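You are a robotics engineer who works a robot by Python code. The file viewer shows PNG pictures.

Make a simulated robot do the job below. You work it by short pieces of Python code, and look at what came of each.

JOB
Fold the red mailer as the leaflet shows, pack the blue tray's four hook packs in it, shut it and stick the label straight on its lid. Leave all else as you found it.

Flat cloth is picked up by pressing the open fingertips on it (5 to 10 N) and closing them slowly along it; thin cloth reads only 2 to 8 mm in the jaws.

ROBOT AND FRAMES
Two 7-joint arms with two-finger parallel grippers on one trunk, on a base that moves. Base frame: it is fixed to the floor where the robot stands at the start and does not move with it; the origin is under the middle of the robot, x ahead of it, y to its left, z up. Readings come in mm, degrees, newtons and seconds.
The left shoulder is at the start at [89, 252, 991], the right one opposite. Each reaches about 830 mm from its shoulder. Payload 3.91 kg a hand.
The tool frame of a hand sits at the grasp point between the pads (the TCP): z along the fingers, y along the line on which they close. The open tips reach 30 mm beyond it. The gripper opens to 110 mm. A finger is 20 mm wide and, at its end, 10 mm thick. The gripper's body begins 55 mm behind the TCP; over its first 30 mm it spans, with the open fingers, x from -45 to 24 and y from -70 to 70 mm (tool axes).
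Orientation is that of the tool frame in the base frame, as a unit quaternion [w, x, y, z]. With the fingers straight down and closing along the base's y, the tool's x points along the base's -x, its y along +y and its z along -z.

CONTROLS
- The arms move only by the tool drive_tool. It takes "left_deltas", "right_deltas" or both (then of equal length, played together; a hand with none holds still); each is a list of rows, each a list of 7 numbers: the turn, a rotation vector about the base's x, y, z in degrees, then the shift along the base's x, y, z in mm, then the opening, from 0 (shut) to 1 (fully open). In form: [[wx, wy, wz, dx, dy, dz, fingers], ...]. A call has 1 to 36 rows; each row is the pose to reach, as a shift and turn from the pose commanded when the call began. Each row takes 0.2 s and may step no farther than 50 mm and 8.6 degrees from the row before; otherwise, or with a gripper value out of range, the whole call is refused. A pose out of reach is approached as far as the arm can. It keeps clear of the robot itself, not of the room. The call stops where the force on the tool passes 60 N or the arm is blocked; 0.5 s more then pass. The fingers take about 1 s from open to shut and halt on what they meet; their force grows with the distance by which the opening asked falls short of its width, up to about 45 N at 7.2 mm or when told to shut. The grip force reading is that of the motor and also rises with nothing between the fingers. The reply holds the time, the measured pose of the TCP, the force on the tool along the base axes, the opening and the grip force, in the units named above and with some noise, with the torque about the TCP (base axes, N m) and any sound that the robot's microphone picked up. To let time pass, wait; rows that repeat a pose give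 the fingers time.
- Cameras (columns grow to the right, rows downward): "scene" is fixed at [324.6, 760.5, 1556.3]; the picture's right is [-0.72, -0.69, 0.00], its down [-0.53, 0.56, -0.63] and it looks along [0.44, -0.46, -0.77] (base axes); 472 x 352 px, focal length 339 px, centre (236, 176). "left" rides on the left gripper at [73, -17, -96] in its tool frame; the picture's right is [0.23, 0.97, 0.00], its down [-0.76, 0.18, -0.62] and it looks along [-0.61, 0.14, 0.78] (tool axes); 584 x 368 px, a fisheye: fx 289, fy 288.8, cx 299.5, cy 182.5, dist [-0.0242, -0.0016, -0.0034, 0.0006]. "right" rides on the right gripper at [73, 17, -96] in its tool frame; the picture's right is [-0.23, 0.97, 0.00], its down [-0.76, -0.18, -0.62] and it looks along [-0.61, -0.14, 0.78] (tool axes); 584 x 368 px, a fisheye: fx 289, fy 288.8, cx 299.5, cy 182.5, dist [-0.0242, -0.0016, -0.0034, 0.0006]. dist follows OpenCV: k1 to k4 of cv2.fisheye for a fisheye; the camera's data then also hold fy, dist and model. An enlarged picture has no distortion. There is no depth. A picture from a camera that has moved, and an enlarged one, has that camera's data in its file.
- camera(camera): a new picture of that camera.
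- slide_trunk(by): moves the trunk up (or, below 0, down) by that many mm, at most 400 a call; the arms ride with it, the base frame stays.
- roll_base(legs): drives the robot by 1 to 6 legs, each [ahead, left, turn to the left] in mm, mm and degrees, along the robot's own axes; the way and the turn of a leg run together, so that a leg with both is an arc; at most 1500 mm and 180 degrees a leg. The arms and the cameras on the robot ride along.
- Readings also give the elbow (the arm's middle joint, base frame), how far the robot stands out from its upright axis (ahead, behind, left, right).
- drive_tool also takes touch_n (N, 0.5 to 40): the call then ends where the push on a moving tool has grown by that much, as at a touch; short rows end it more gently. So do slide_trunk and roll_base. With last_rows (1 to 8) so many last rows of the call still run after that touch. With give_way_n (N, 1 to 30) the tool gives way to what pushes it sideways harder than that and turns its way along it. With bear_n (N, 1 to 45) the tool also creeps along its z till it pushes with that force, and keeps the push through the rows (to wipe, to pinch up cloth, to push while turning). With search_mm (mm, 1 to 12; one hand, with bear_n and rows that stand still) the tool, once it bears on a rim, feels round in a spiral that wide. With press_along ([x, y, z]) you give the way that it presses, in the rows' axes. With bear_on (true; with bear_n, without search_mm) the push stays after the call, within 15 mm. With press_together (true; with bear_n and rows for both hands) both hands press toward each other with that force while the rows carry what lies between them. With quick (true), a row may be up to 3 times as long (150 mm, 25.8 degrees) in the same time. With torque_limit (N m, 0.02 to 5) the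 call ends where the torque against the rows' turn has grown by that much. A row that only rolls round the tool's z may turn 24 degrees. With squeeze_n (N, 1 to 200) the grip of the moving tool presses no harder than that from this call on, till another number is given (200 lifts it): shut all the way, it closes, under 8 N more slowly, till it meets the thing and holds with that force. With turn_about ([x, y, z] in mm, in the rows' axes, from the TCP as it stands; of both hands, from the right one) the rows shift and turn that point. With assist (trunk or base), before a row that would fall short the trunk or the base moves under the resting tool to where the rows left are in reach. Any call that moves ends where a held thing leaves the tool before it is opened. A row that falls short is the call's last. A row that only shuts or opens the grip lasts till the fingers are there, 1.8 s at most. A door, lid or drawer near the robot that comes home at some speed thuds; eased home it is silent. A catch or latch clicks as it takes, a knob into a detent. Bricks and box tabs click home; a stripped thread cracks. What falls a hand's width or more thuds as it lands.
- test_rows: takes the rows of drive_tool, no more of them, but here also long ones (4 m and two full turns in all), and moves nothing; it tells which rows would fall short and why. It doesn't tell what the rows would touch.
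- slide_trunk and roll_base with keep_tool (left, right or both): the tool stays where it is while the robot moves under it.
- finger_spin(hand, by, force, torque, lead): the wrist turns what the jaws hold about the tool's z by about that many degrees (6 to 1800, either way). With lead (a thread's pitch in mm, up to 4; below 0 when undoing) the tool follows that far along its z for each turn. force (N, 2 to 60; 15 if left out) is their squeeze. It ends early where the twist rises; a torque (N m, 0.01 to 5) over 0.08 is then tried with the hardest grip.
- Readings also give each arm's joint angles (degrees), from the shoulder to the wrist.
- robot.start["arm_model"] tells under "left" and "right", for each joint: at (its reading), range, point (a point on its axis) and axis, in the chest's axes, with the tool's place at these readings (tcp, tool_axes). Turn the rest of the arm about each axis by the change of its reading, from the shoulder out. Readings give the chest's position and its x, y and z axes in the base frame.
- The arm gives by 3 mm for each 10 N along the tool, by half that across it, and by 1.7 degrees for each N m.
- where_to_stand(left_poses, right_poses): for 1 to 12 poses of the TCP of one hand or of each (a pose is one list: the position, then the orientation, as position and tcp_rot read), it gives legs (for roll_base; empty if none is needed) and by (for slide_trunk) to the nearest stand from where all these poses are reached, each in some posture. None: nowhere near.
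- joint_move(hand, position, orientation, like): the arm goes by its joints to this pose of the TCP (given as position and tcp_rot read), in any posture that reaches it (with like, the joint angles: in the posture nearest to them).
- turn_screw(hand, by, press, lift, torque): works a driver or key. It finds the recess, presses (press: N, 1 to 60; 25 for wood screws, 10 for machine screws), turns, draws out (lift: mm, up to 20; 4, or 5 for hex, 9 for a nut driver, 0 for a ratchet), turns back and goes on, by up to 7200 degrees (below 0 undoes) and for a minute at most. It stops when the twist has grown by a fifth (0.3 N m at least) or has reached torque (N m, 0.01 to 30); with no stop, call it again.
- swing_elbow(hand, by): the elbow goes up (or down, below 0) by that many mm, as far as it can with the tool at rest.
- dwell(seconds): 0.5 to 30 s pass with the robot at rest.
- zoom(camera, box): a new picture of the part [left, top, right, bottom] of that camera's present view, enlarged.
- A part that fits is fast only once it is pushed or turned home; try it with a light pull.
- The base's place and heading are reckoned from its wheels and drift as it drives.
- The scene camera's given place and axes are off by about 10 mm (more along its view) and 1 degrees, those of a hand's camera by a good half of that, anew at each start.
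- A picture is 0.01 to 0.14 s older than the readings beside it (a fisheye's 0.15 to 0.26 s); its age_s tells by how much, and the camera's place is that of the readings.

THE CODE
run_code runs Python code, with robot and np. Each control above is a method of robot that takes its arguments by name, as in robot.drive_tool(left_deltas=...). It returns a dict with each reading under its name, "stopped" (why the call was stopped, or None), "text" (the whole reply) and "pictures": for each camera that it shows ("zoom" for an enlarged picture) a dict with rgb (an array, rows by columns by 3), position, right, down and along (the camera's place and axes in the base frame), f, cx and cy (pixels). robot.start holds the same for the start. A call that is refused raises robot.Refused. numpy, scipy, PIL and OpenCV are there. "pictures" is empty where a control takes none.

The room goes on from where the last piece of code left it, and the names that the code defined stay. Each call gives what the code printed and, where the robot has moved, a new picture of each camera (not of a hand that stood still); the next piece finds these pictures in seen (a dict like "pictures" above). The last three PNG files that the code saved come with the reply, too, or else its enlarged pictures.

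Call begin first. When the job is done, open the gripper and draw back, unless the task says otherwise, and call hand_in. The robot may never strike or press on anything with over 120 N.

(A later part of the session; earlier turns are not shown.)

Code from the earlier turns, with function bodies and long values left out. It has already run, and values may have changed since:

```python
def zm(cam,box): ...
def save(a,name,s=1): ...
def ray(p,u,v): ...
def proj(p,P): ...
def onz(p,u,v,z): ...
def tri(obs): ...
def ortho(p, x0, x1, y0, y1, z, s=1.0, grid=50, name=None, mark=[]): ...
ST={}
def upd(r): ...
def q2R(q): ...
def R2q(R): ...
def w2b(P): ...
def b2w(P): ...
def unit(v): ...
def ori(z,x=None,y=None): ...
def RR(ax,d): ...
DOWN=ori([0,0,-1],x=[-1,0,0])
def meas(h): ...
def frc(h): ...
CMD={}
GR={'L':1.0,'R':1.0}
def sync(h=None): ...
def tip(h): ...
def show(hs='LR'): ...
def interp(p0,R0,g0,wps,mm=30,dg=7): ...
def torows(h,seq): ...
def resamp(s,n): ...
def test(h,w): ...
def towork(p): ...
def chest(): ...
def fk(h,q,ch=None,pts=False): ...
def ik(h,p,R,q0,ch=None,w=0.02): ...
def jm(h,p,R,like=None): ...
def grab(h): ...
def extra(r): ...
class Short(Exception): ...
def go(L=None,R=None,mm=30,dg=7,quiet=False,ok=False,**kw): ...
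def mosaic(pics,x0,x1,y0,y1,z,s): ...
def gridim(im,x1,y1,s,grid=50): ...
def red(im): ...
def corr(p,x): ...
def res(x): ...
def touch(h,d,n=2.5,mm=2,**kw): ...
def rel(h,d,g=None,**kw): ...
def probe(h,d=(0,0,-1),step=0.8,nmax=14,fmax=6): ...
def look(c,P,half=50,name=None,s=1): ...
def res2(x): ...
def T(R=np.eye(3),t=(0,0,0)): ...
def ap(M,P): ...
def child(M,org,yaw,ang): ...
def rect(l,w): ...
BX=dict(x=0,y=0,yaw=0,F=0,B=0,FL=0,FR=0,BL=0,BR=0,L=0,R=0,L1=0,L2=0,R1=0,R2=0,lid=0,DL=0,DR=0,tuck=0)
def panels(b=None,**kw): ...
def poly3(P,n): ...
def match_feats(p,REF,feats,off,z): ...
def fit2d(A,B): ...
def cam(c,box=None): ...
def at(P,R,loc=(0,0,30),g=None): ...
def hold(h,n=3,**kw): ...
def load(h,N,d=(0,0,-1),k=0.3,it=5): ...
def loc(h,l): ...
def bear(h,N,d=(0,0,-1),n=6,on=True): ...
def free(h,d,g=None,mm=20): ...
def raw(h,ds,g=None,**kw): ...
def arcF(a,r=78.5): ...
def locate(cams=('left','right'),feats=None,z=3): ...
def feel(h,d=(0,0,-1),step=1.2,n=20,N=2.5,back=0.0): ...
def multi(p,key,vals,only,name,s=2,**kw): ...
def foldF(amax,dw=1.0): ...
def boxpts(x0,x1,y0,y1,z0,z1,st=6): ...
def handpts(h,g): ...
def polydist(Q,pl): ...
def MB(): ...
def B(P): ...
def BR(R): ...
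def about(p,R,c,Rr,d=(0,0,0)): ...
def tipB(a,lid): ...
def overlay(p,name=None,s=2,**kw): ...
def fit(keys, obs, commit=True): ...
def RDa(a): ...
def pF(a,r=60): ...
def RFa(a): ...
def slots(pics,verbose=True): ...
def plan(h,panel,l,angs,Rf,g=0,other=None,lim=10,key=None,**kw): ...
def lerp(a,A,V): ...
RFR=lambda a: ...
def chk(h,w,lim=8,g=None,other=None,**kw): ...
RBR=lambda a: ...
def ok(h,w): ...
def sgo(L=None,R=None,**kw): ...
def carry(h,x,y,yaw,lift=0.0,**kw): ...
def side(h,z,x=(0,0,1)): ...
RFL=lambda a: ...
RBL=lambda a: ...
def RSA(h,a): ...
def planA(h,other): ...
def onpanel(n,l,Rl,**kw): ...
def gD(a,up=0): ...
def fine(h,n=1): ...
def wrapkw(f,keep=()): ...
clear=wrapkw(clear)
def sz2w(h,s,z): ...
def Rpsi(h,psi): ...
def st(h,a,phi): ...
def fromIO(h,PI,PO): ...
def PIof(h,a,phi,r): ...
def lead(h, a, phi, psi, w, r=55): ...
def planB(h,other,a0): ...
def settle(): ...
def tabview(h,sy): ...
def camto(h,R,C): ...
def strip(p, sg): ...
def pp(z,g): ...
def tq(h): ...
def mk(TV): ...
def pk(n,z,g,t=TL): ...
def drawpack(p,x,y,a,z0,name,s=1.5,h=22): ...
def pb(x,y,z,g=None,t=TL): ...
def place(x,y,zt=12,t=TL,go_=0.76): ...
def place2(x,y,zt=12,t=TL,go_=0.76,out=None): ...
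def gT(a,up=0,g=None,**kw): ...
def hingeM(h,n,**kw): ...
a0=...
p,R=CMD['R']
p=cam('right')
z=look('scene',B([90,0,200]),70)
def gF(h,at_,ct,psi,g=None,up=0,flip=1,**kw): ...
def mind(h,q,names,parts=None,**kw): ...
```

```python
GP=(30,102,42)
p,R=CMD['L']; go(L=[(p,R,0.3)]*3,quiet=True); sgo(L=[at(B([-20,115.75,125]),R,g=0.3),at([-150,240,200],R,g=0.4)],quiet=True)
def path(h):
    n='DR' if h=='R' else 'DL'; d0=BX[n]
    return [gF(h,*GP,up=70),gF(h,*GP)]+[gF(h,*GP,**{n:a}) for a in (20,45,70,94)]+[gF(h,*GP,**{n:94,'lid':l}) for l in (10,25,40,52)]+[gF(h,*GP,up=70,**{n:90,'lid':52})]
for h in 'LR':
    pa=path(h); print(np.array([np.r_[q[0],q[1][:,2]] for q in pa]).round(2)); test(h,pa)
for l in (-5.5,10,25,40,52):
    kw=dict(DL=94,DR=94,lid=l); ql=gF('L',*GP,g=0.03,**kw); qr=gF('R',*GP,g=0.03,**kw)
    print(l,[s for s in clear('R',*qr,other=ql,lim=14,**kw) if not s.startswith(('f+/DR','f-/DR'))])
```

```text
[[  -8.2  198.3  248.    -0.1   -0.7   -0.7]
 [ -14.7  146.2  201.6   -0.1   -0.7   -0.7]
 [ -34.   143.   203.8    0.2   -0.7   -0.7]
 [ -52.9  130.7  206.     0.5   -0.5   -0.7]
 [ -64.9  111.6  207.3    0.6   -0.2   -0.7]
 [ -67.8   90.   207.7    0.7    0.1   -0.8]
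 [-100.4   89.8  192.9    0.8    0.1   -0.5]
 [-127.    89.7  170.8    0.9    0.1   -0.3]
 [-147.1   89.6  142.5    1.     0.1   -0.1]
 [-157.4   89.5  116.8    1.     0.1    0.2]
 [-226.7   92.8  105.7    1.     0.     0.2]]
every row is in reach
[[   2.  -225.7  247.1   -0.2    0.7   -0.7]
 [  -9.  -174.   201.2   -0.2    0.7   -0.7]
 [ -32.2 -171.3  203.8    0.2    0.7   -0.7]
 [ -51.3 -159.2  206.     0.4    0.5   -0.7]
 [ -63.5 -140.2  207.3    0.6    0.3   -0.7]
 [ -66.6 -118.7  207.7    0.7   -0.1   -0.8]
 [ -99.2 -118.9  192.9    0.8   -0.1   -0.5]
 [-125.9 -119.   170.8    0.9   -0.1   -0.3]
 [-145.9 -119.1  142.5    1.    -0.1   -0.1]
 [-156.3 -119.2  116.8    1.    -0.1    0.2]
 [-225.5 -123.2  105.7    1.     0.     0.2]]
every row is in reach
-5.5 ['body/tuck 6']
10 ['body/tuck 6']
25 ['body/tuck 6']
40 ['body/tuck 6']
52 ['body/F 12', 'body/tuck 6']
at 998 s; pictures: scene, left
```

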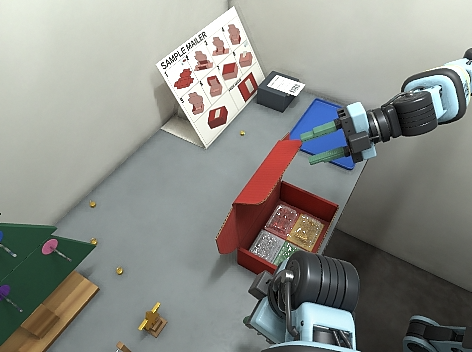

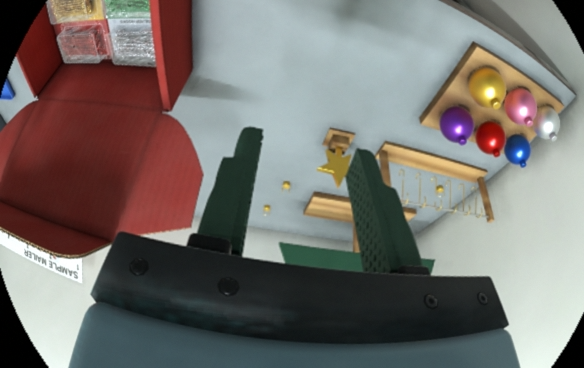

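```python
qL=gF('L',*GP,up=70,g=0.4); qR=gF('R',*GP,up=70,g=0.4)
wL=[(qL[0]+[-70,25,20],qL[1],0.4),qL]; wR=[(qR[0]+[-90,-15,35],qR[1],0.4),qR]
print(chk('L',wL,lim=10),chk('R',wR,lim=10))
sgo(L=wL,R=wR,mm=25); fine('L'); fine('R'); settle()
p=cam('right'); overlay(p,'right_ov.png',2,only=['floor','lid','DL','DR','tuck','R1'])
p=cam('left'); overlay(p,'left_ov.png',2,only=['floor','lid','DL','DR','tuck','L1'])
```

```text
0 0
L tcp [ -7.3 198.3 248.3] tip [-10.1 176.  228.4] z [-0.09, -0.74, -0.66] x [-0.07, 0.67, -0.74] F [0.3 0.  0.7] w 43.6 gf 0.0 err [ 0.8 -0.   0.3] 
   J [105.5, 30.1, -68.8, 49.7, 120.6, -87.1, -70.0] elb [-292.5  397.1  348.3]
R tcp [   3.5 -225.   247.1] tip [  -1.2 -202.9  227.4] z [-0.16, 0.74, -0.66] x [-0.01, -0.67, -0.75] F [ 0.1  0.1 -0.4] w 44.5 gf 0.0 err [1.6 0.6 0. ] 
   J [109.8, 25.6, -74.8, 31.6, 125.4, -96.7, -84.2] elb [-272.2 -362.2  367.6]
at 1004 s; pictures: scene, right, left, right_ov.png, left_ov.png
```

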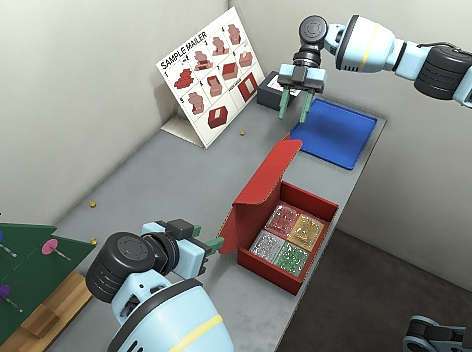

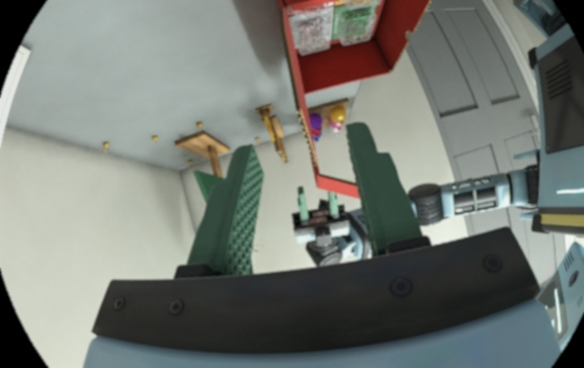

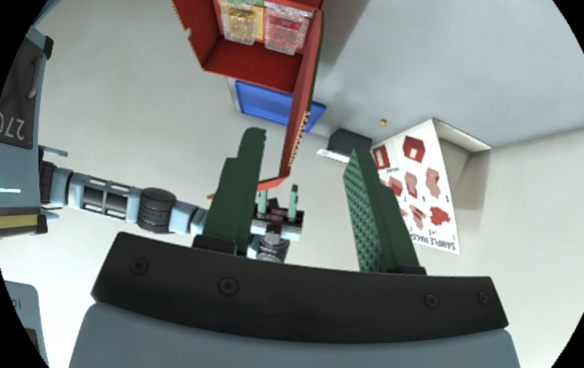

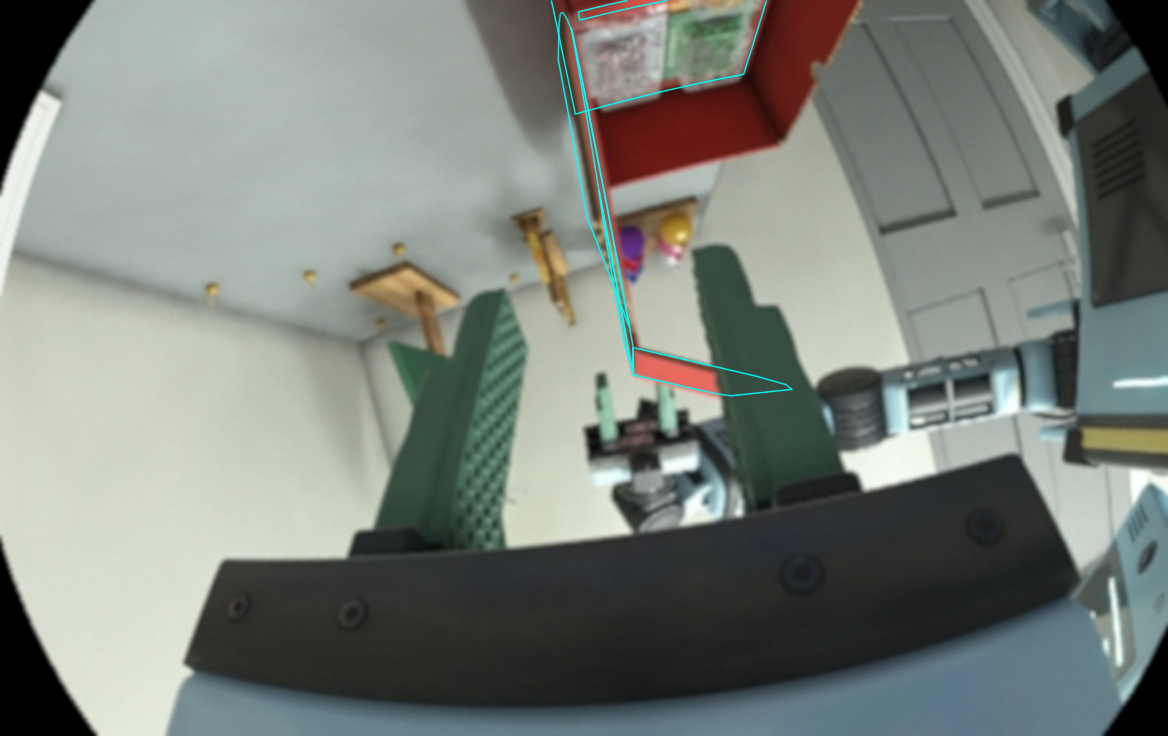

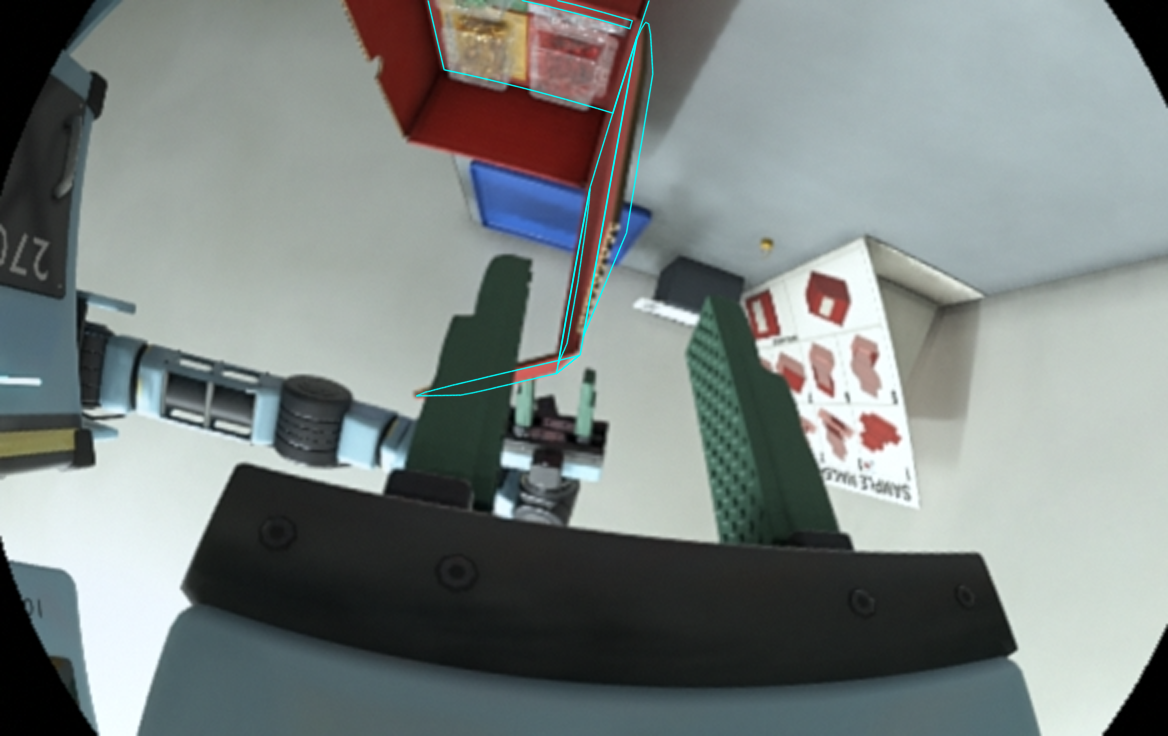

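```python
BX.update(DL=1,DR=-4,lid=-5.3)
sgo(L=gF('L',*GP,g=0.3),R=gF('R',*GP,g=0.3),mm=10,quiet=True); fine('L'); fine('R')
go(L=[(*CMD['L'],0)]*6,R=[(*CMD['R'],0)]*6,squeeze_n=35); settle(); print(frc('L'),frc('R'))
def both(k0,k1,n=4,**kw):
    ks=[{k:k0[k]+(k1[k]-k0[k])*t for k in k1} for t in np.linspace(0,1,n+1)[1:]]
    wl=[gF('L',*GP,**k) for k in ks]; wr=[gF('R',*GP,**k) for k in ks]
    sgo(L=wl+[wl[-1]]*3,R=wr+[wr[-1]]*3,dg=4,mm=10,quiet=True,**kw); BX.update(k1)
    print(k1,'FL',frc('L'),'FR',frc('R'),'M',hingeM('L','DL'),hingeM('R','DR'),'w',ST['left_width'],ST['right_width'])
    return max(np.linalg.norm(frc('L')),np.linalg.norm(frc('R')))
for a in (15,35,55):
    if both(dict(BX),dict(DL=a,DR=a))>12: break
```

```text
L tcp [-17.1 145.8 202.7] tip [-18.8 123.6 182.7] z [-0.06, -0.74, -0.67] x [-0.09, 0.67, -0.74] F [ 0.3 -0.7  0.3] w 2.1 gf 44.8 err [ 0.5 -0.4  0.8] 
   J [99.7, 29.4, -69.0, 58.7, 117.0, -76.7, -64.3] elb [-299.3  394.1  320.1]
R tcp [ -12.1 -176.2  201.1] tip [ -15.9 -153.8  181.4] z [-0.13, 0.74, -0.66] x [-0.03, -0.66, -0.75] F [ 0.1 -0.5 -0.1] w 1.7 gf 44.8 err [-0.8 -2.  -0.3] 
   J [103.5, 29.4, -75.6, 48.6, 125.5, -83.1, -76.6] elb [-287.6 -385.4  336.9]
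[ 0.6 -0.3 -0.6] [0.9 0.5 0.5]
{'DL': 15, 'DR': 15} FL [-0.2  2.5 -0.5] FR [ 0.3 -2.5 -1.1] M -0.08 -0.01 w 2.1 1.7
{'DL': 35, 'DR': 35} FL [-0.2  2.5 -0.1] FR [ 0.2 -1.9 -0.8] M -0.1 -0.06 w 2.1 1.7
{'DL': 55, 'DR': 55} FL [ 0.2 -0.4  0.9] FR [-0.8  1.6 -1.1] M -0.1 -0.06 w 2.1 1.7
at 1016 s; pictures: scene, right, left
```

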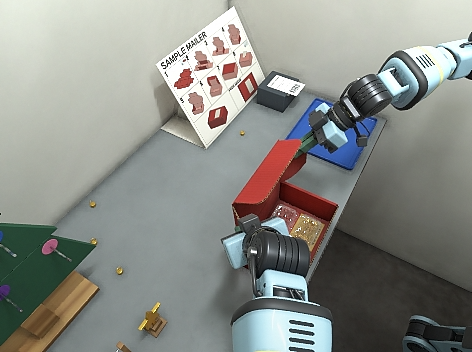

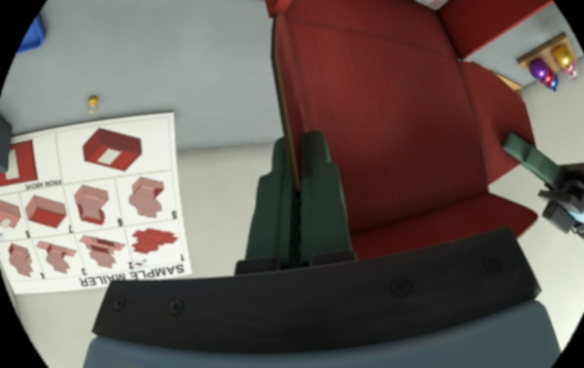

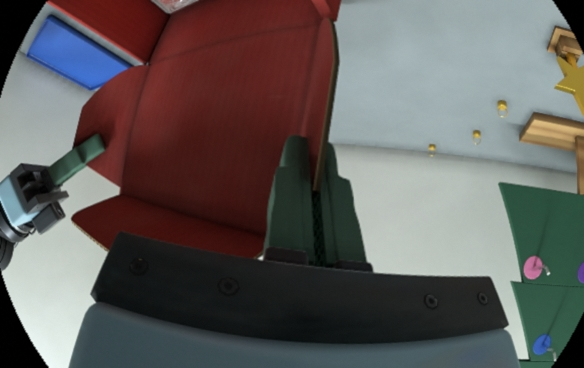

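```python
for a in (75,94):
    if both(dict(BX),dict(DL=a,DR=a))>12: break
settle()
zr=cam('right'); overlay(zr,'right_ov.png',2,only=['floor','lid','DL','DR','R1','L1'])
zl=cam('left'); overlay(zl,'left_ov.png',2,only=['floor','lid','DL','DR','R1','L1'])
z=look('scene',B([40,0,130]),75); overlay(z,'scene_ov.png',1.5,only=['lid','DL','DR','tuck','R1','L1'])
```

```text
{'DL': 75, 'DR': 75} FL [ 0.5 -1.9  1. ] FR [-0.2  1.8 -0.3] M -0.11 -0.08 w 2.1 1.7
{'DL': 94, 'DR': 94} FL [ 0.2 -3.5  1.3] FR [ 0.7  3.1 -0.5] M -0.12 -0.13 w 2.1 1.7
at 1022 s; pictures: scene, right, left, right_ov.png, left_ov.png, scene_ov.png
```

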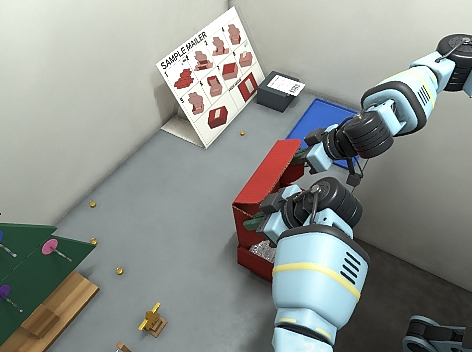

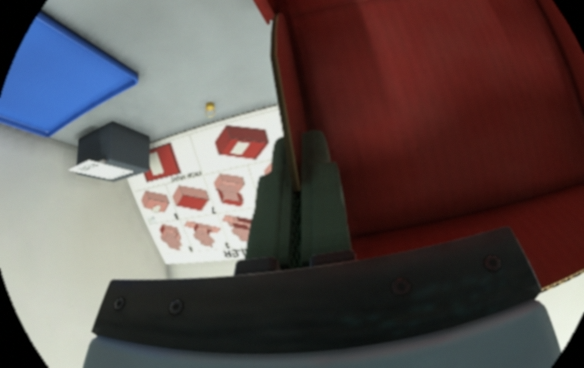

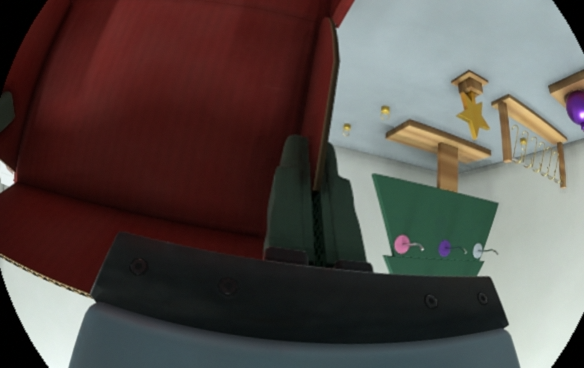

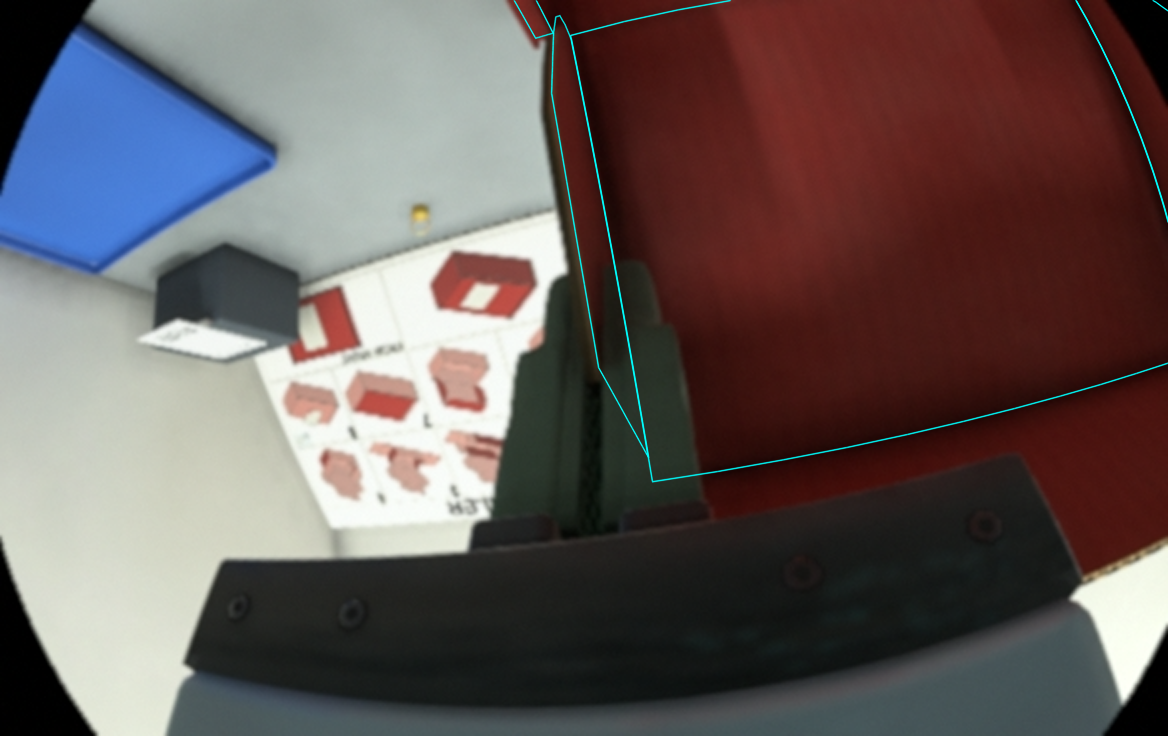

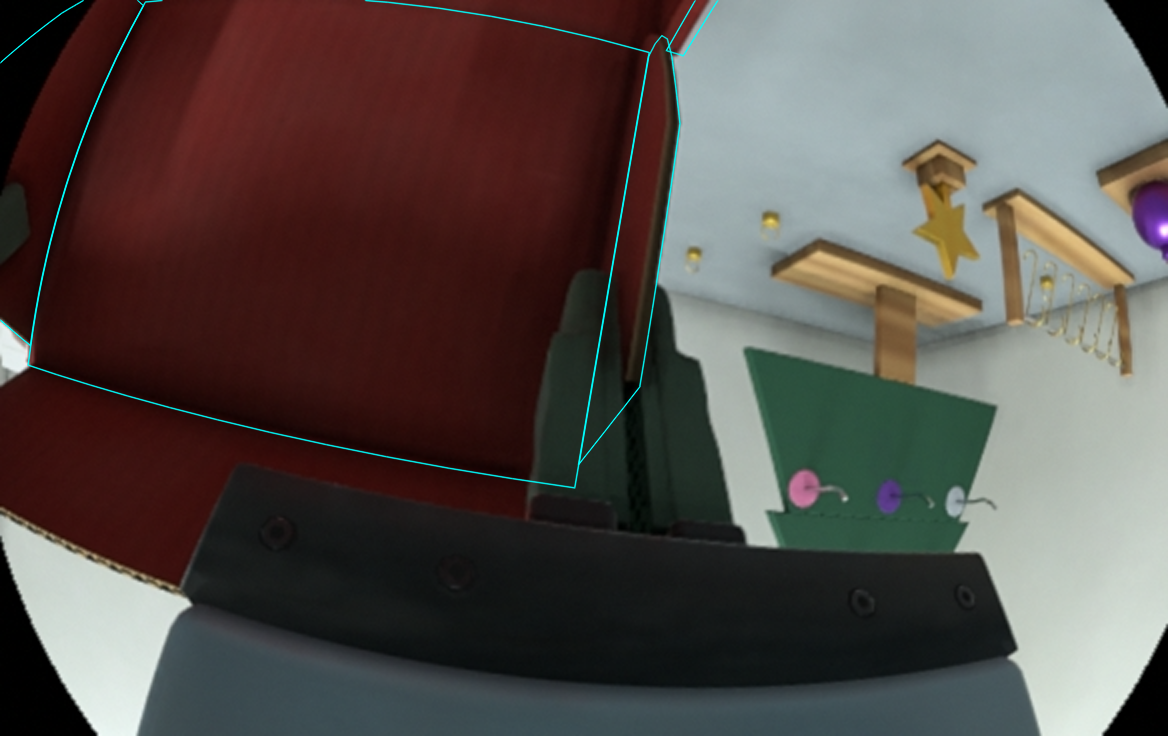

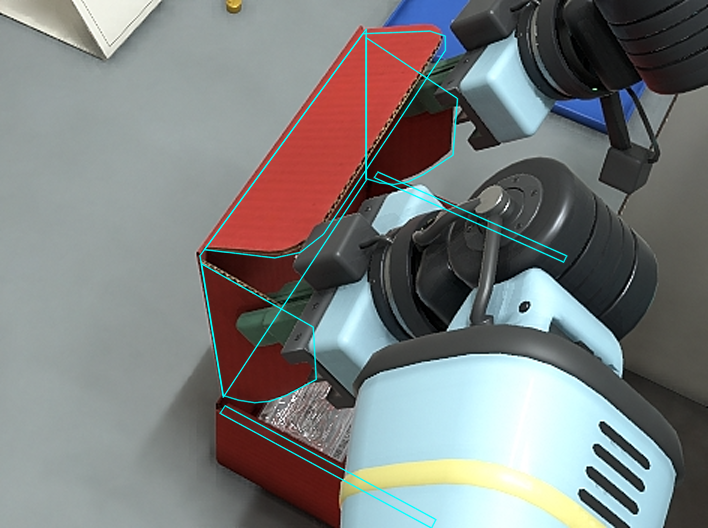

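```python
def lidM():
    M=panels()['lid'][0]; m=0
    for h in 'LR':
        p,_=meas(h); m=m+tq(h)+np.cross((p-M[:3,3])/1000,frc(h))
    return round(float(m@M[:3,1]),2)
for l in (3,12,22,32):
    f=both(dict(BX),dict(lid=l),n=3); print('   lidM',lidM(),'Fsum',frc('L')+frc('R'))
    if f>12: break
show()
```

```text
{'lid': 3} FL [ 0.2 -4.5  1.5] FR [ 0.6  3.2 -1.7] M -0.08 -0.15 w 2.1 1.7
   lidM 0.11 Fsum [ 0.7 -1.4 -0.2]
{'lid': 12} FL [ 0.4 -4.4  2. ] FR [-0.2  3.9 -1.2] M -0.08 -0.07 w 2.1 1.7
   lidM 0.19 Fsum [ 0.2 -0.5  0.8]
{'lid': 22} FL [-0.2 -5.   2.2] FR [ 0.4  4.8 -1.1] M -0.04 -0.03 w 2.1 1.7
   lidM 0.32 Fsum [ 0.2 -0.1  1.1]
{'lid': 32} FL [ 0.4 -3.6  1.9] FR [ 0.9  4.3 -1.5] M -0.08 -0.04 w 2.1 1.7
   lidM 0.33 Fsum [1.3 0.8 0.4]
L tcp [-136.6   88.3  160. ] tip [-107.2   89.8  154.2] z [0.98, 0.05, -0.19] x [-0.19, -0.05, -0.98] F [ 0.4 -3.6  1.9] w 2.1 gf 45.0 err [ 0.7 -1.3  1.7] 
   J [95.4, 25.9, -106.9, 119.5, -15.3, -99.3, 106.6] elb [-303.   376.2  275.3]
R tcp [-136.5 -119.2  158. ] tip [-107.1 -120.5  152.4] z [0.98, -0.04, -0.19] x [-0.19, 0.04, -0.98] F [ 0.9  4.3 -1.5] w 1.7 gf 44.8 err [-0.4 -0.2 -0.3] 
   J [100.3, 31.9, -113.4, 123.3, -15.3, -97.5, 111.5] elb [-305.  -399.4  303. ]
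at 1027 s; pictures: scene, right, left
```

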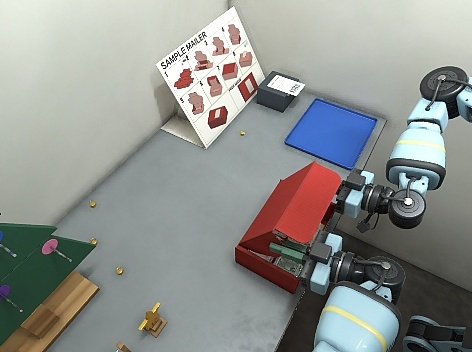

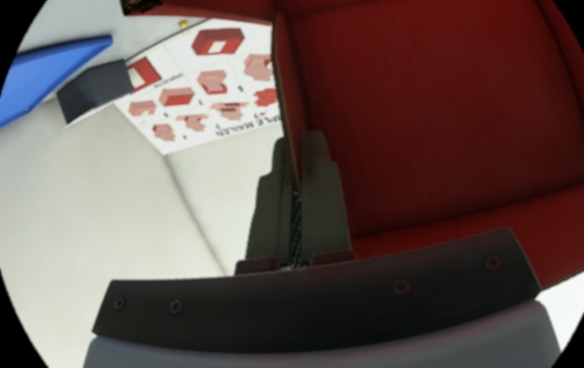

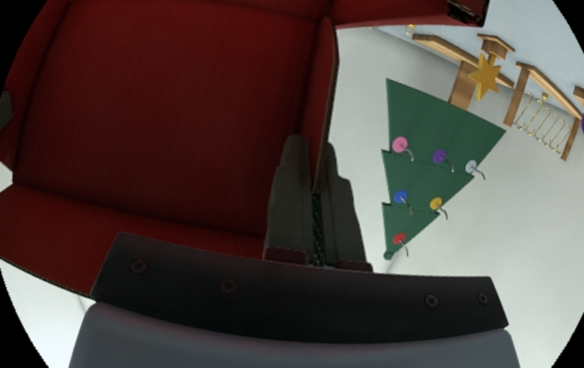

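```python
for l in (42,51):
    f=both(dict(BX),dict(lid=l),n=3); print('   lidM',lidM(),'Fsum',frc('L')+frc('R'))
    if f>12: break
both(dict(BX),dict(DL=90,DR=90),n=2)
settle(); show()
zr=cam('right'); overlay(zr,'right_ov.png',2,only=['floor','lid','DL','DR','R1','L1','F'])
z=look('scene',B([0,0,100]),75); overlay(z,'scene_ov.png',1.5,only=['lid','DL','DR','tuck','R1','L1','F'])
```

```text
{'lid': 42} FL [-0.1 -3.1  2.2] FR [ 0.1  3.4 -1. ] M -0.1 -0.05 w 2.1 1.7
   lidM 0.23 Fsum [-0.1  0.2  1.2]
{'lid': 51} FL [ 0.3 -4.1  1.6] FR [ 0.4  3.7 -0.3] M -0.05 -0.06 w 2.1 1.7
   lidM 0.41 Fsum [ 0.6 -0.4  1.3]
{'DL': 90, 'DR': 90} FL [-0.1 -3.9  1.6] FR [-0.1  2.7 -1.6] M -0.02 -0.08 w 2.1 1.7
L tcp [-155.7   92.1  119.1] tip [-126.    91.9  123.3] z [0.99, -0.01, 0.14] x [0.14, 0.0, -0.99] F [ 0.3 -4.1  1.3] w 2.1 gf 45.2 err [ 1.1 -1.   0.2] 
   J [84.5, 25.5, -112.6, 110.0, -46.2, -99.7, 109.0] elb [-327.8  376.1  217.9]
R tcp [-154.6 -123.7  118.6] tip [-124.9 -123.4  122.8] z [0.99, 0.01, 0.14] x [0.14, -0.0, -0.99] F [ 0.6  3.2 -1.4] w 1.7 gf 45.2 err [ 1.1 -0.8 -0.3] 
   J [86.9, 31.6, -116.2, 113.0, -47.2, -99.3, 112.7] elb [-329.7 -397.4  234.9]
at 1031 s; pictures: scene, right, left, right_ov.png, scene_ov.png
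```

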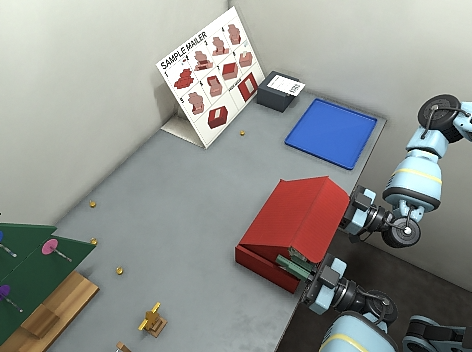

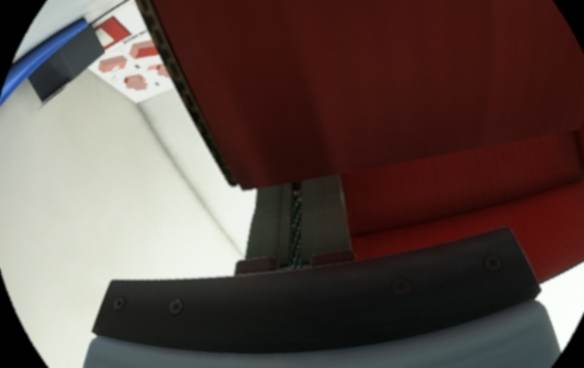

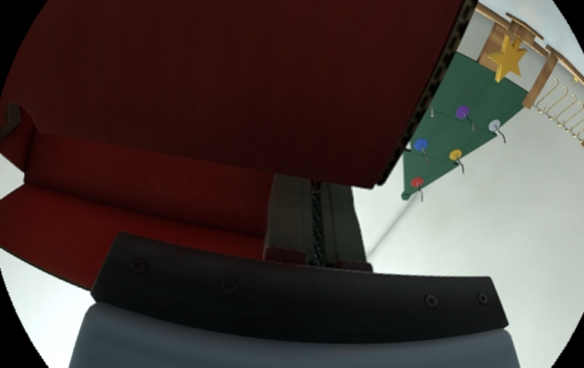

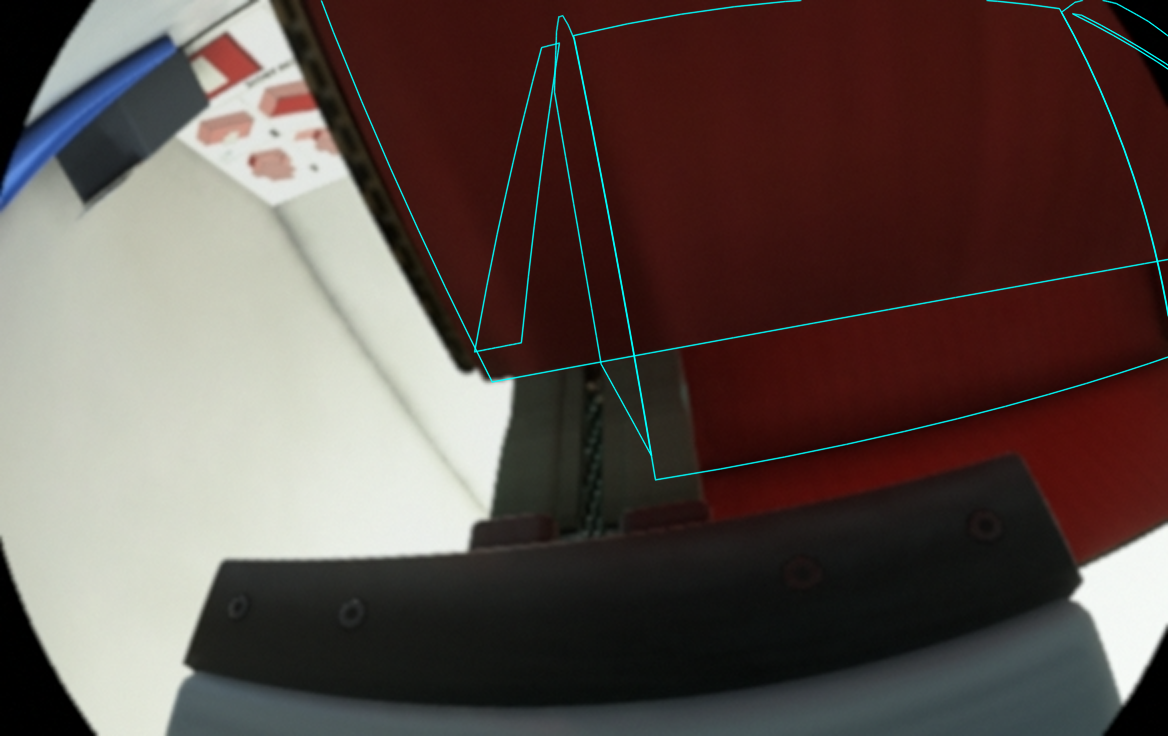

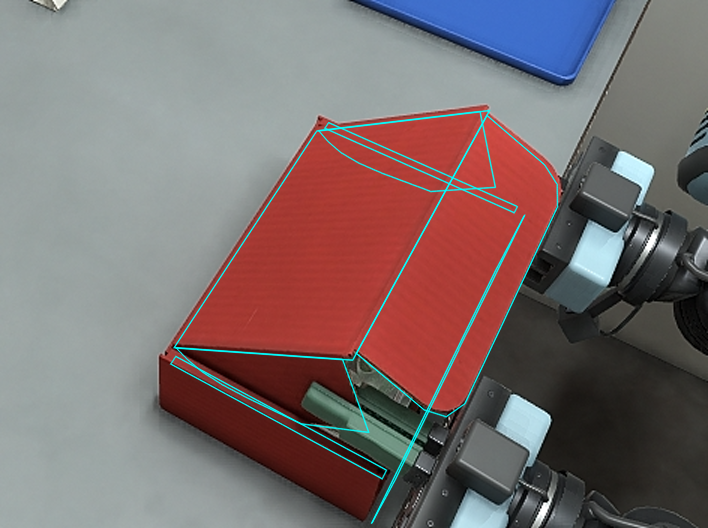

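```python
BX.update(DL=89,DR=89)
def pinch(th,ph,d1=48,d2=45,y=0,up=0,extra_w=0):
    M=panels(lid=180-BX['B']-th)['lid'][0]; f=np.radians(ph)
    P1=np.array([154.5-d1,y,-1.5]); P2=np.array([154.5+d2*np.cos(f)+1.5*np.sin(f),y,d2*np.sin(f)-1.5*np.cos(f)])
    u=unit(P2-P1); w=np.linalg.norm(P2-P1); z=np.array([-u[2],0,u[0]])
    R=M[:3,:3]@ori(z,x=[0,-1,0]); c=ap(M,(P1+P2)/2+u*extra_w/2-z*up)
    return at(c,R,g=(w+extra_w)/110)
for th,ph in ((40,67),(32,67),(32,85),(32,104),(24,104),(21,104)):
    q=pinch(th,ph); kw=dict(lid=180-BX['B']-th,tuck=ph); M=panels(**kw)['tuck'][0]
    print(th,ph,q[0],q[1][:,2].round(2),round(q[2]*110,1),'tucktip',ap(np.linalg.inv(MB()),ap(M,[73,0,0])),clear('R',*q,lim=10,other=(*CMD['L'],0) if th==40 else None,**kw))
p,R=CMD['R']; go(R=[(p,R,0.14)]*4,quiet=True); print(frc('R'),frc('L'))
sgo(R=[(p-R[:,2]*80,R,0.14)],mm=12); print(frc('L'))
q=pinch(40,67,up=60)
w=[(CMD['R'][0]+[-20,-40,90],RR('y',35)@R,0.5),at([-230,-120,260],DOWN,g=0.7),q]
print(chk('R',w,lim=12,other=(*CMD['L'],0))); test('R',w)
```

```text
40 67 [-145.   -14.8  185.1] [-0.1 -0.  -1. ] 79.2 tucktip [-102.5    0.   146.7] ['f+/tuck -0', 'f-/lid 0']
32 67 [-158.4  -14.8  168. ] [ 0.  0. -1.] 79.2 tucktip [-109.9   -0.   120.5] ['f+/tuck -0', 'f-/lid 0']
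32 85 [-158.2  -14.8  162.4] [ 0.1  0.  -1. ] 70.6 tucktip [-94.1  -0.  104.1] ['f+/tuck 0', 'f-/lid -0']
32 104 [-156.2  -14.8  157.7] [ 0.3  0.  -0.9] 59.7 tucktip [-72.7  -0.   92.9] ['f+/tuck 0', 'f-/lid -0']
24 104 [-165.7  -14.9  139.2] [ 0.4  0.  -0.9] 59.7 tucktip [-72.9  -0.   71.4] ['f+/tuck 0', 'f-/lid -0']
21 104 [-168.6  -14.9  132. ] [ 0.5  0.  -0.9] 59.7 tucktip [-72.2   0.   63.4] ['f+/F 7', 'f+/tuck -0', 'f-/lid -0']
[-0.3 -0.4 -0.4] [2.  0.6 0.6]
R tcp [-233.2 -123.7  108.9] tip [-203.5 -123.5  113.2] z [0.99, 0.01, 0.14] x [0.14, -0.0, -0.99] F [ 0.7  0.9 -0.6] w 16.0 gf 0.0 err [ 1.7 -0.4  1.1] 
   J [70.9, 35.4, -109.2, 120.7, -62.2, -100.9, 102.5] elb [-391.  -417.9  176.6]
[0.3 0.3 0.5]
   [-240.6 -134.7  133.5] ['f+/tuck 6']
   [-243.5 -140.4  146.3] ['f+/tuck 6']
   [-246.3 -146.1  159.2] ['f+/tuck 11']
3
right hand would fall short: row 1, 2, 3, 4, 5 (row 1: joint 4 at its end (1 is at the shoulder); short by 38.0 mm and 13.0 degrees; another posture of the arm reaches the last pose; with assist the robot looks for a place from which the rows are in reach)
at 1034 s; pictures: scene, right
```

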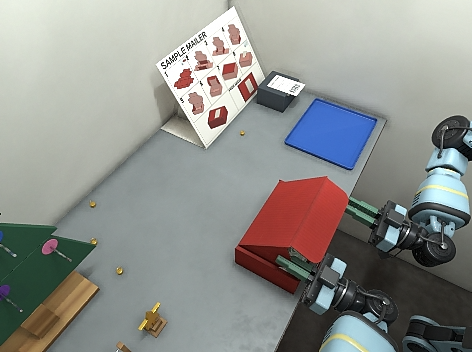

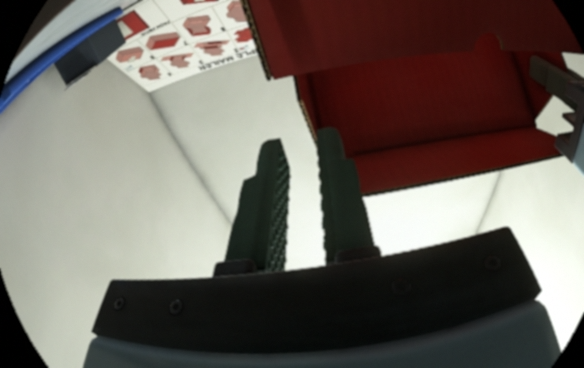

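```python
p,R=CMD['R']; q=pinch(40,67,up=55,extra_w=10)
w=[(p+[0,-85,0],R,0.14),at([-150,-225,150],RR('y',40)@R,g=0.3),at([-150,-220,220],DOWN,g=0.6),at([-150,-130,235],RR('z',55)@DOWN,g=0.8),q]
print(chk('R',w,lim=12,other=(*CMD['L'],0))); sgo(R=w,mm=30); fine('R'); settle()
zr=cam('right'); overlay(zr,'right_ov.png',2,only=['lid','DR','R1','tuck','F'])
```

```text
0
R tcp [-141.2  -16.7  240.7] tip [-145.3  -16.7  211. ] z [-0.14, -0.0, -0.99] x [0.01, -1.0, -0.0] F [-0.3  0.1 -0.1] w 89.1 gf 0.1 err [ 1.4 -1.9  0.4] 
   J [113.5, 12.0, -79.8, 80.9, 93.7, -102.0, -20.6] elb [-255.5 -287.9  380.2]
at 1043 s; pictures: scene, right, right_ov.png
```

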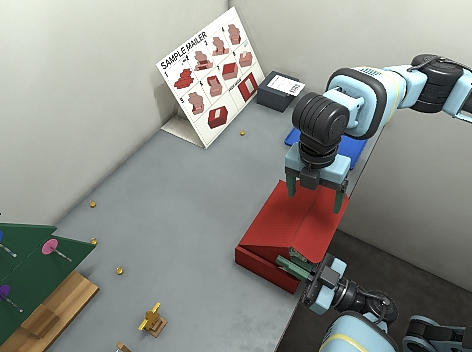

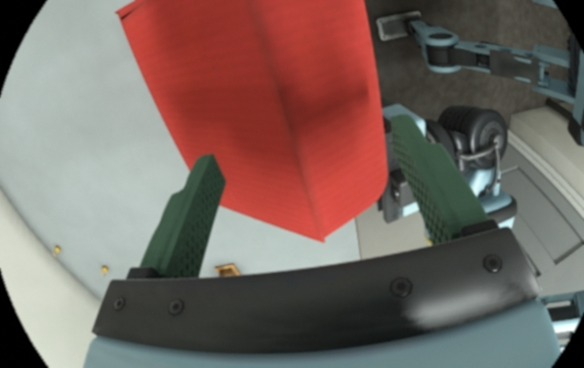

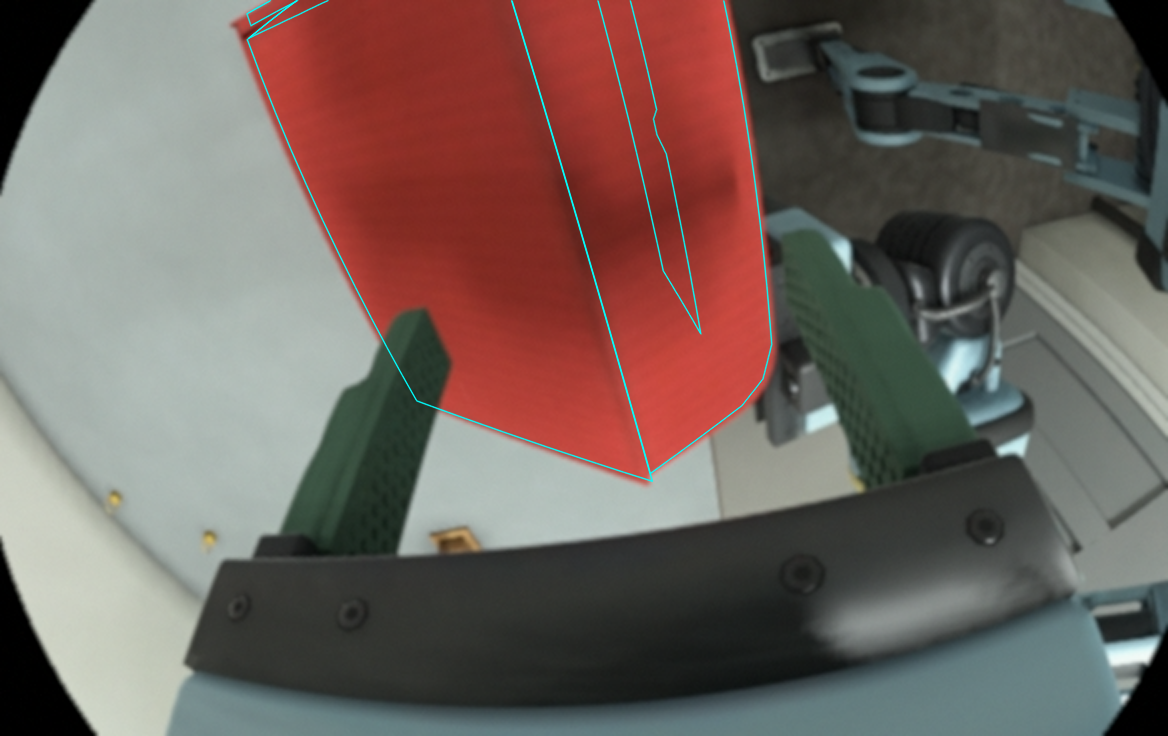

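```python
q=pinch(40,67,up=1.0,extra_w=6); sgo(R=q,mm=8,quiet=True); fine('R'); print(frc('R'),frc('L'))
p,R=CMD['L']; go(L=[(p,R,0.14)]*4,quiet=True); print(frc('R'),frc('L'))
sgo(L=[(p-R[:,2]*80,R,0.14)],mm=12,quiet=True); print(frc('R'))
RB=BR(ori([0,-0.34,-0.94],x=[1,0,0]))
def bs(dx=0,up=0,g=0.55): return at(B([92.5+dx,5,42+up]),RB,g=g)
p,R=CMD['L']
wL=[(p+[0,85,0],R,0.14),at([-150,200,150],RR('y',40)@R,g=0.3),at([-130,210,200],DOWN,g=0.55),at([-60,190,170],RR('z',-90)@DOWN),at([5,140,140],RB),bs(15,80),bs(12),bs(0)]
o=(*CMD['R'],GR['R'])
print(chk('L',wL[:-1],lim=10,other=o)); test('L',wL)
for th,ph in ((40,67),(32,104),(21,104)): print(clear('L',*bs(),other=pinch(th,ph),lim=14,lid=91-th,tuck=ph))
```

```text
[1.7 2.  2.1] [-0.9 -0.9 -0.5]
[0.9 0.9 0.8] [ 0.5 -0.1  0.1]
[ 0.1 -1.   0.7]
0
every row is in reach
['f+/B -1', 'f+/lid -1', 'f-/B -1', 'f-/lid -0', 'body/lid 4', 'body/DL 8', 'wrist/other body 12']
['f+/B -1', 'f+/lid -1', 'f-/B -1', 'f-/lid -0', 'body/lid 7', 'body/DL 10']
['f+/B -1', 'f+/lid -1', 'f-/B -1', 'f-/lid -0', 'body/lid 11', 'body/DL 13']
at 1048 s; pictures: scene, right, left
```

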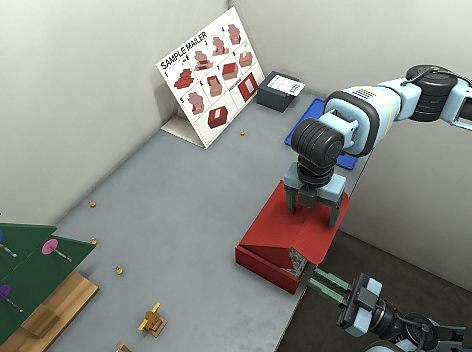

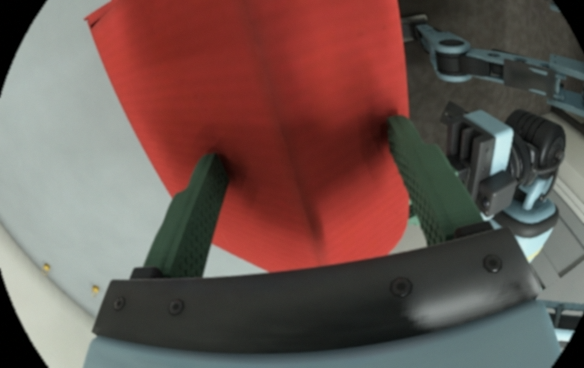

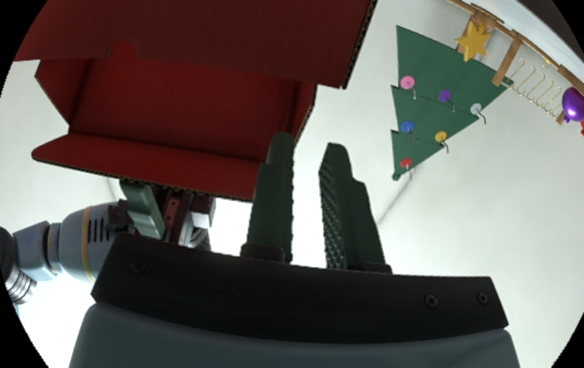

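```python
w=[pinch(t,67,extra_w=6) for t in (38,36,34,32)]; sgo(R=w+[w[-1]]*3,dg=2,mm=5,quiet=True); BX['lid']=180-BX['B']-32; print(frc('R'))
RB=BR(ori([0,-0.40,-0.92],x=[1,0,0]))
def bs(dx=0,up=0,g=0.55): return at(B([93.5+dx,8,42+up]),RB,g=g)
p,R=CMD['L']
wL=[(p+[0,85,0],R,0.14),at([-150,200,150],RR('y',40)@R,g=0.3),at([-130,210,200],DOWN,g=0.55),at([-60,190,170],RR('z',-90)@DOWN),at([5,140,140],RB),bs(15,80),bs(10)]
o=(*CMD['R'],GR['R'])
print(chk('L',wL,lim=7,other=o)); sgo(L=wL[:5],mm=30); sgo(L=wL[5:],mm=15); fine('L')
r=go(L=bs(0),mm=2.5,quiet=True); settle(); show()
z=look('scene',B([0,0,100]),75); overlay(z,'scene_ov.png',1.5,only=['lid','DL','DR','tuck','R1','L1','F'])
```

```text
[ 0.2 -1.1  2.1]
   [-236.1  106.9  107.8] ['f-/tuck 6']
1
L tcp [  7.  150.6 168.2] tip [  7.  138.6 140.7] z [0.0, -0.4, -0.92] x [1.0, 0.0, 0.0] F [-0.6 -0.1 -0.1] w 61.1 gf 0.0 err [ 2.1 -1.4  0.7] 
   J [103.0, 21.5, -70.6, 53.9, 92.2, -82.9, -150.9] elb [-275.   354.2  327.5]
L tcp [-5.2  5.3 69.4] tip [-5.1 -6.6 41.9] z [0.0, -0.4, -0.92] x [1.0, 0.0, 0.0] F [-0.9 -0.   0.1] w 61.1 gf 0.1 err [ 1.4 -0.6 -0.1] 
   J [96.4, 0.7, -73.4, 37.2, 85.6, -71.3, -149.3] elb [-272.1  232.8  289.1]
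L tcp [-17.9   7.1  69.6] tip [-17.9  -4.7  42. ] z [0.0, -0.39, -0.92] x [1.0, 0.0, 0.0] F [ 1.2 -0.8  0.3] w 61.1 gf 0.1 err [-1.3  1.2  0.1] 
   J [95.4, 4.0, -73.9, 44.9, 84.5, -71.3, -144.8] elb [-272.4  247.   283. ]
R tcp [-160.5  -14.3  168. ] tip [-160.4  -14.2  138. ] z [0.0, 0.0, -1.0] x [0.01, -1.0, -0.0] F [ 0.6 -0.1  0.6] w 85.2 gf 0.1 err [0.9 0.6 0. ] 
   J [107.7, 15.6, -85.2, 92.6, 82.3, -92.8, -13.9] elb [-263.5 -305.   344.6]
at 1066 s; pictures: scene, right, left, scene_ov.png
```

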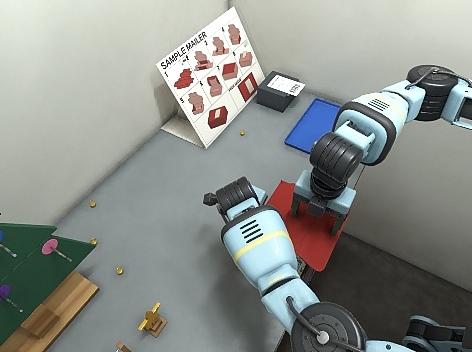

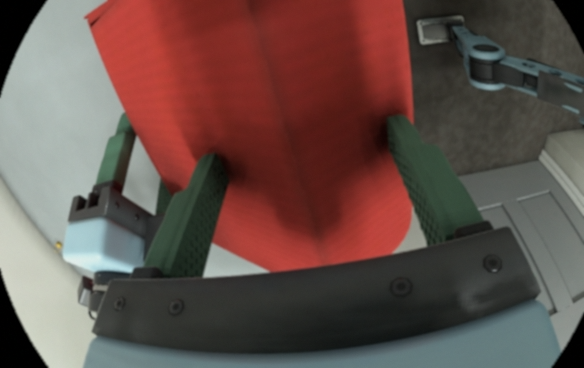

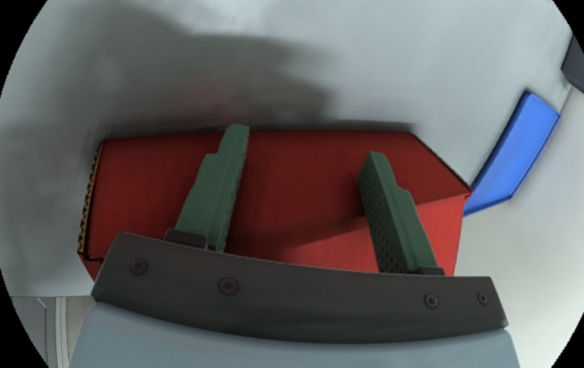

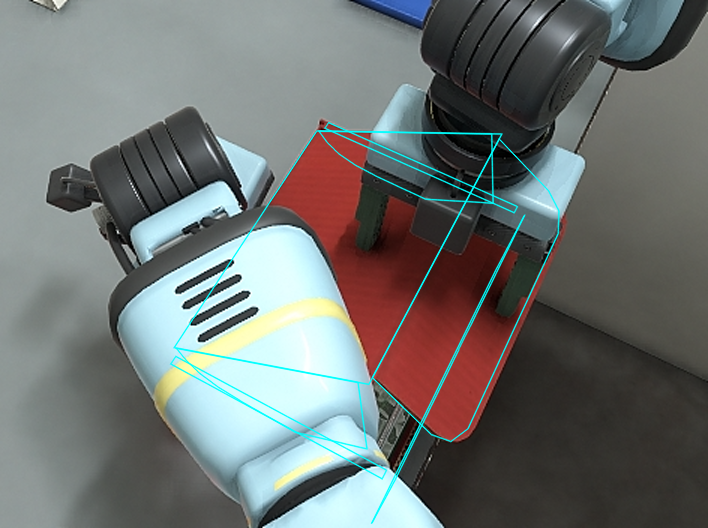

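```python
w=[pinch(32,f) for f in (67,72,77,82,87)]; go(R=w+[w[-1]]*3,dg=2,mm=4,quiet=True,squeeze_n=25); print(frc('R'),frc('L'),ST['right_width'],ST['right_finger_force'],w[-1][2]*110)
w=[pinch(32,f) for f in (92,96,100,104)]; go(R=w+[w[-1]]*4,dg=2,mm=4,quiet=True); print(frc('R'),frc('L'),ST['right_width'],ST['right_finger_force'],w[-1][2]*110)
BX['tuck']=104; settle()
zr=cam('right'); overlay(zr,'right_ov.png',2,only=['lid','DR','R1','tuck','F'])
z=look('scene',B([-60,60,90]),40); overlay(z,'scene_ov.png',1.5,only=['lid','DL','tuck','L1','F'])
```

```text
[-1.6 -1.1  1.9] [1.5 1.1 0.2] 69.5 0.8 69.55554226201497
[-3.8  0.3  2.8] [2.2 0.5 1.3] 59.9 1.3 59.667399534173065
at 1071 s; pictures: scene, right, right_ov.png, scene_ov.png
```

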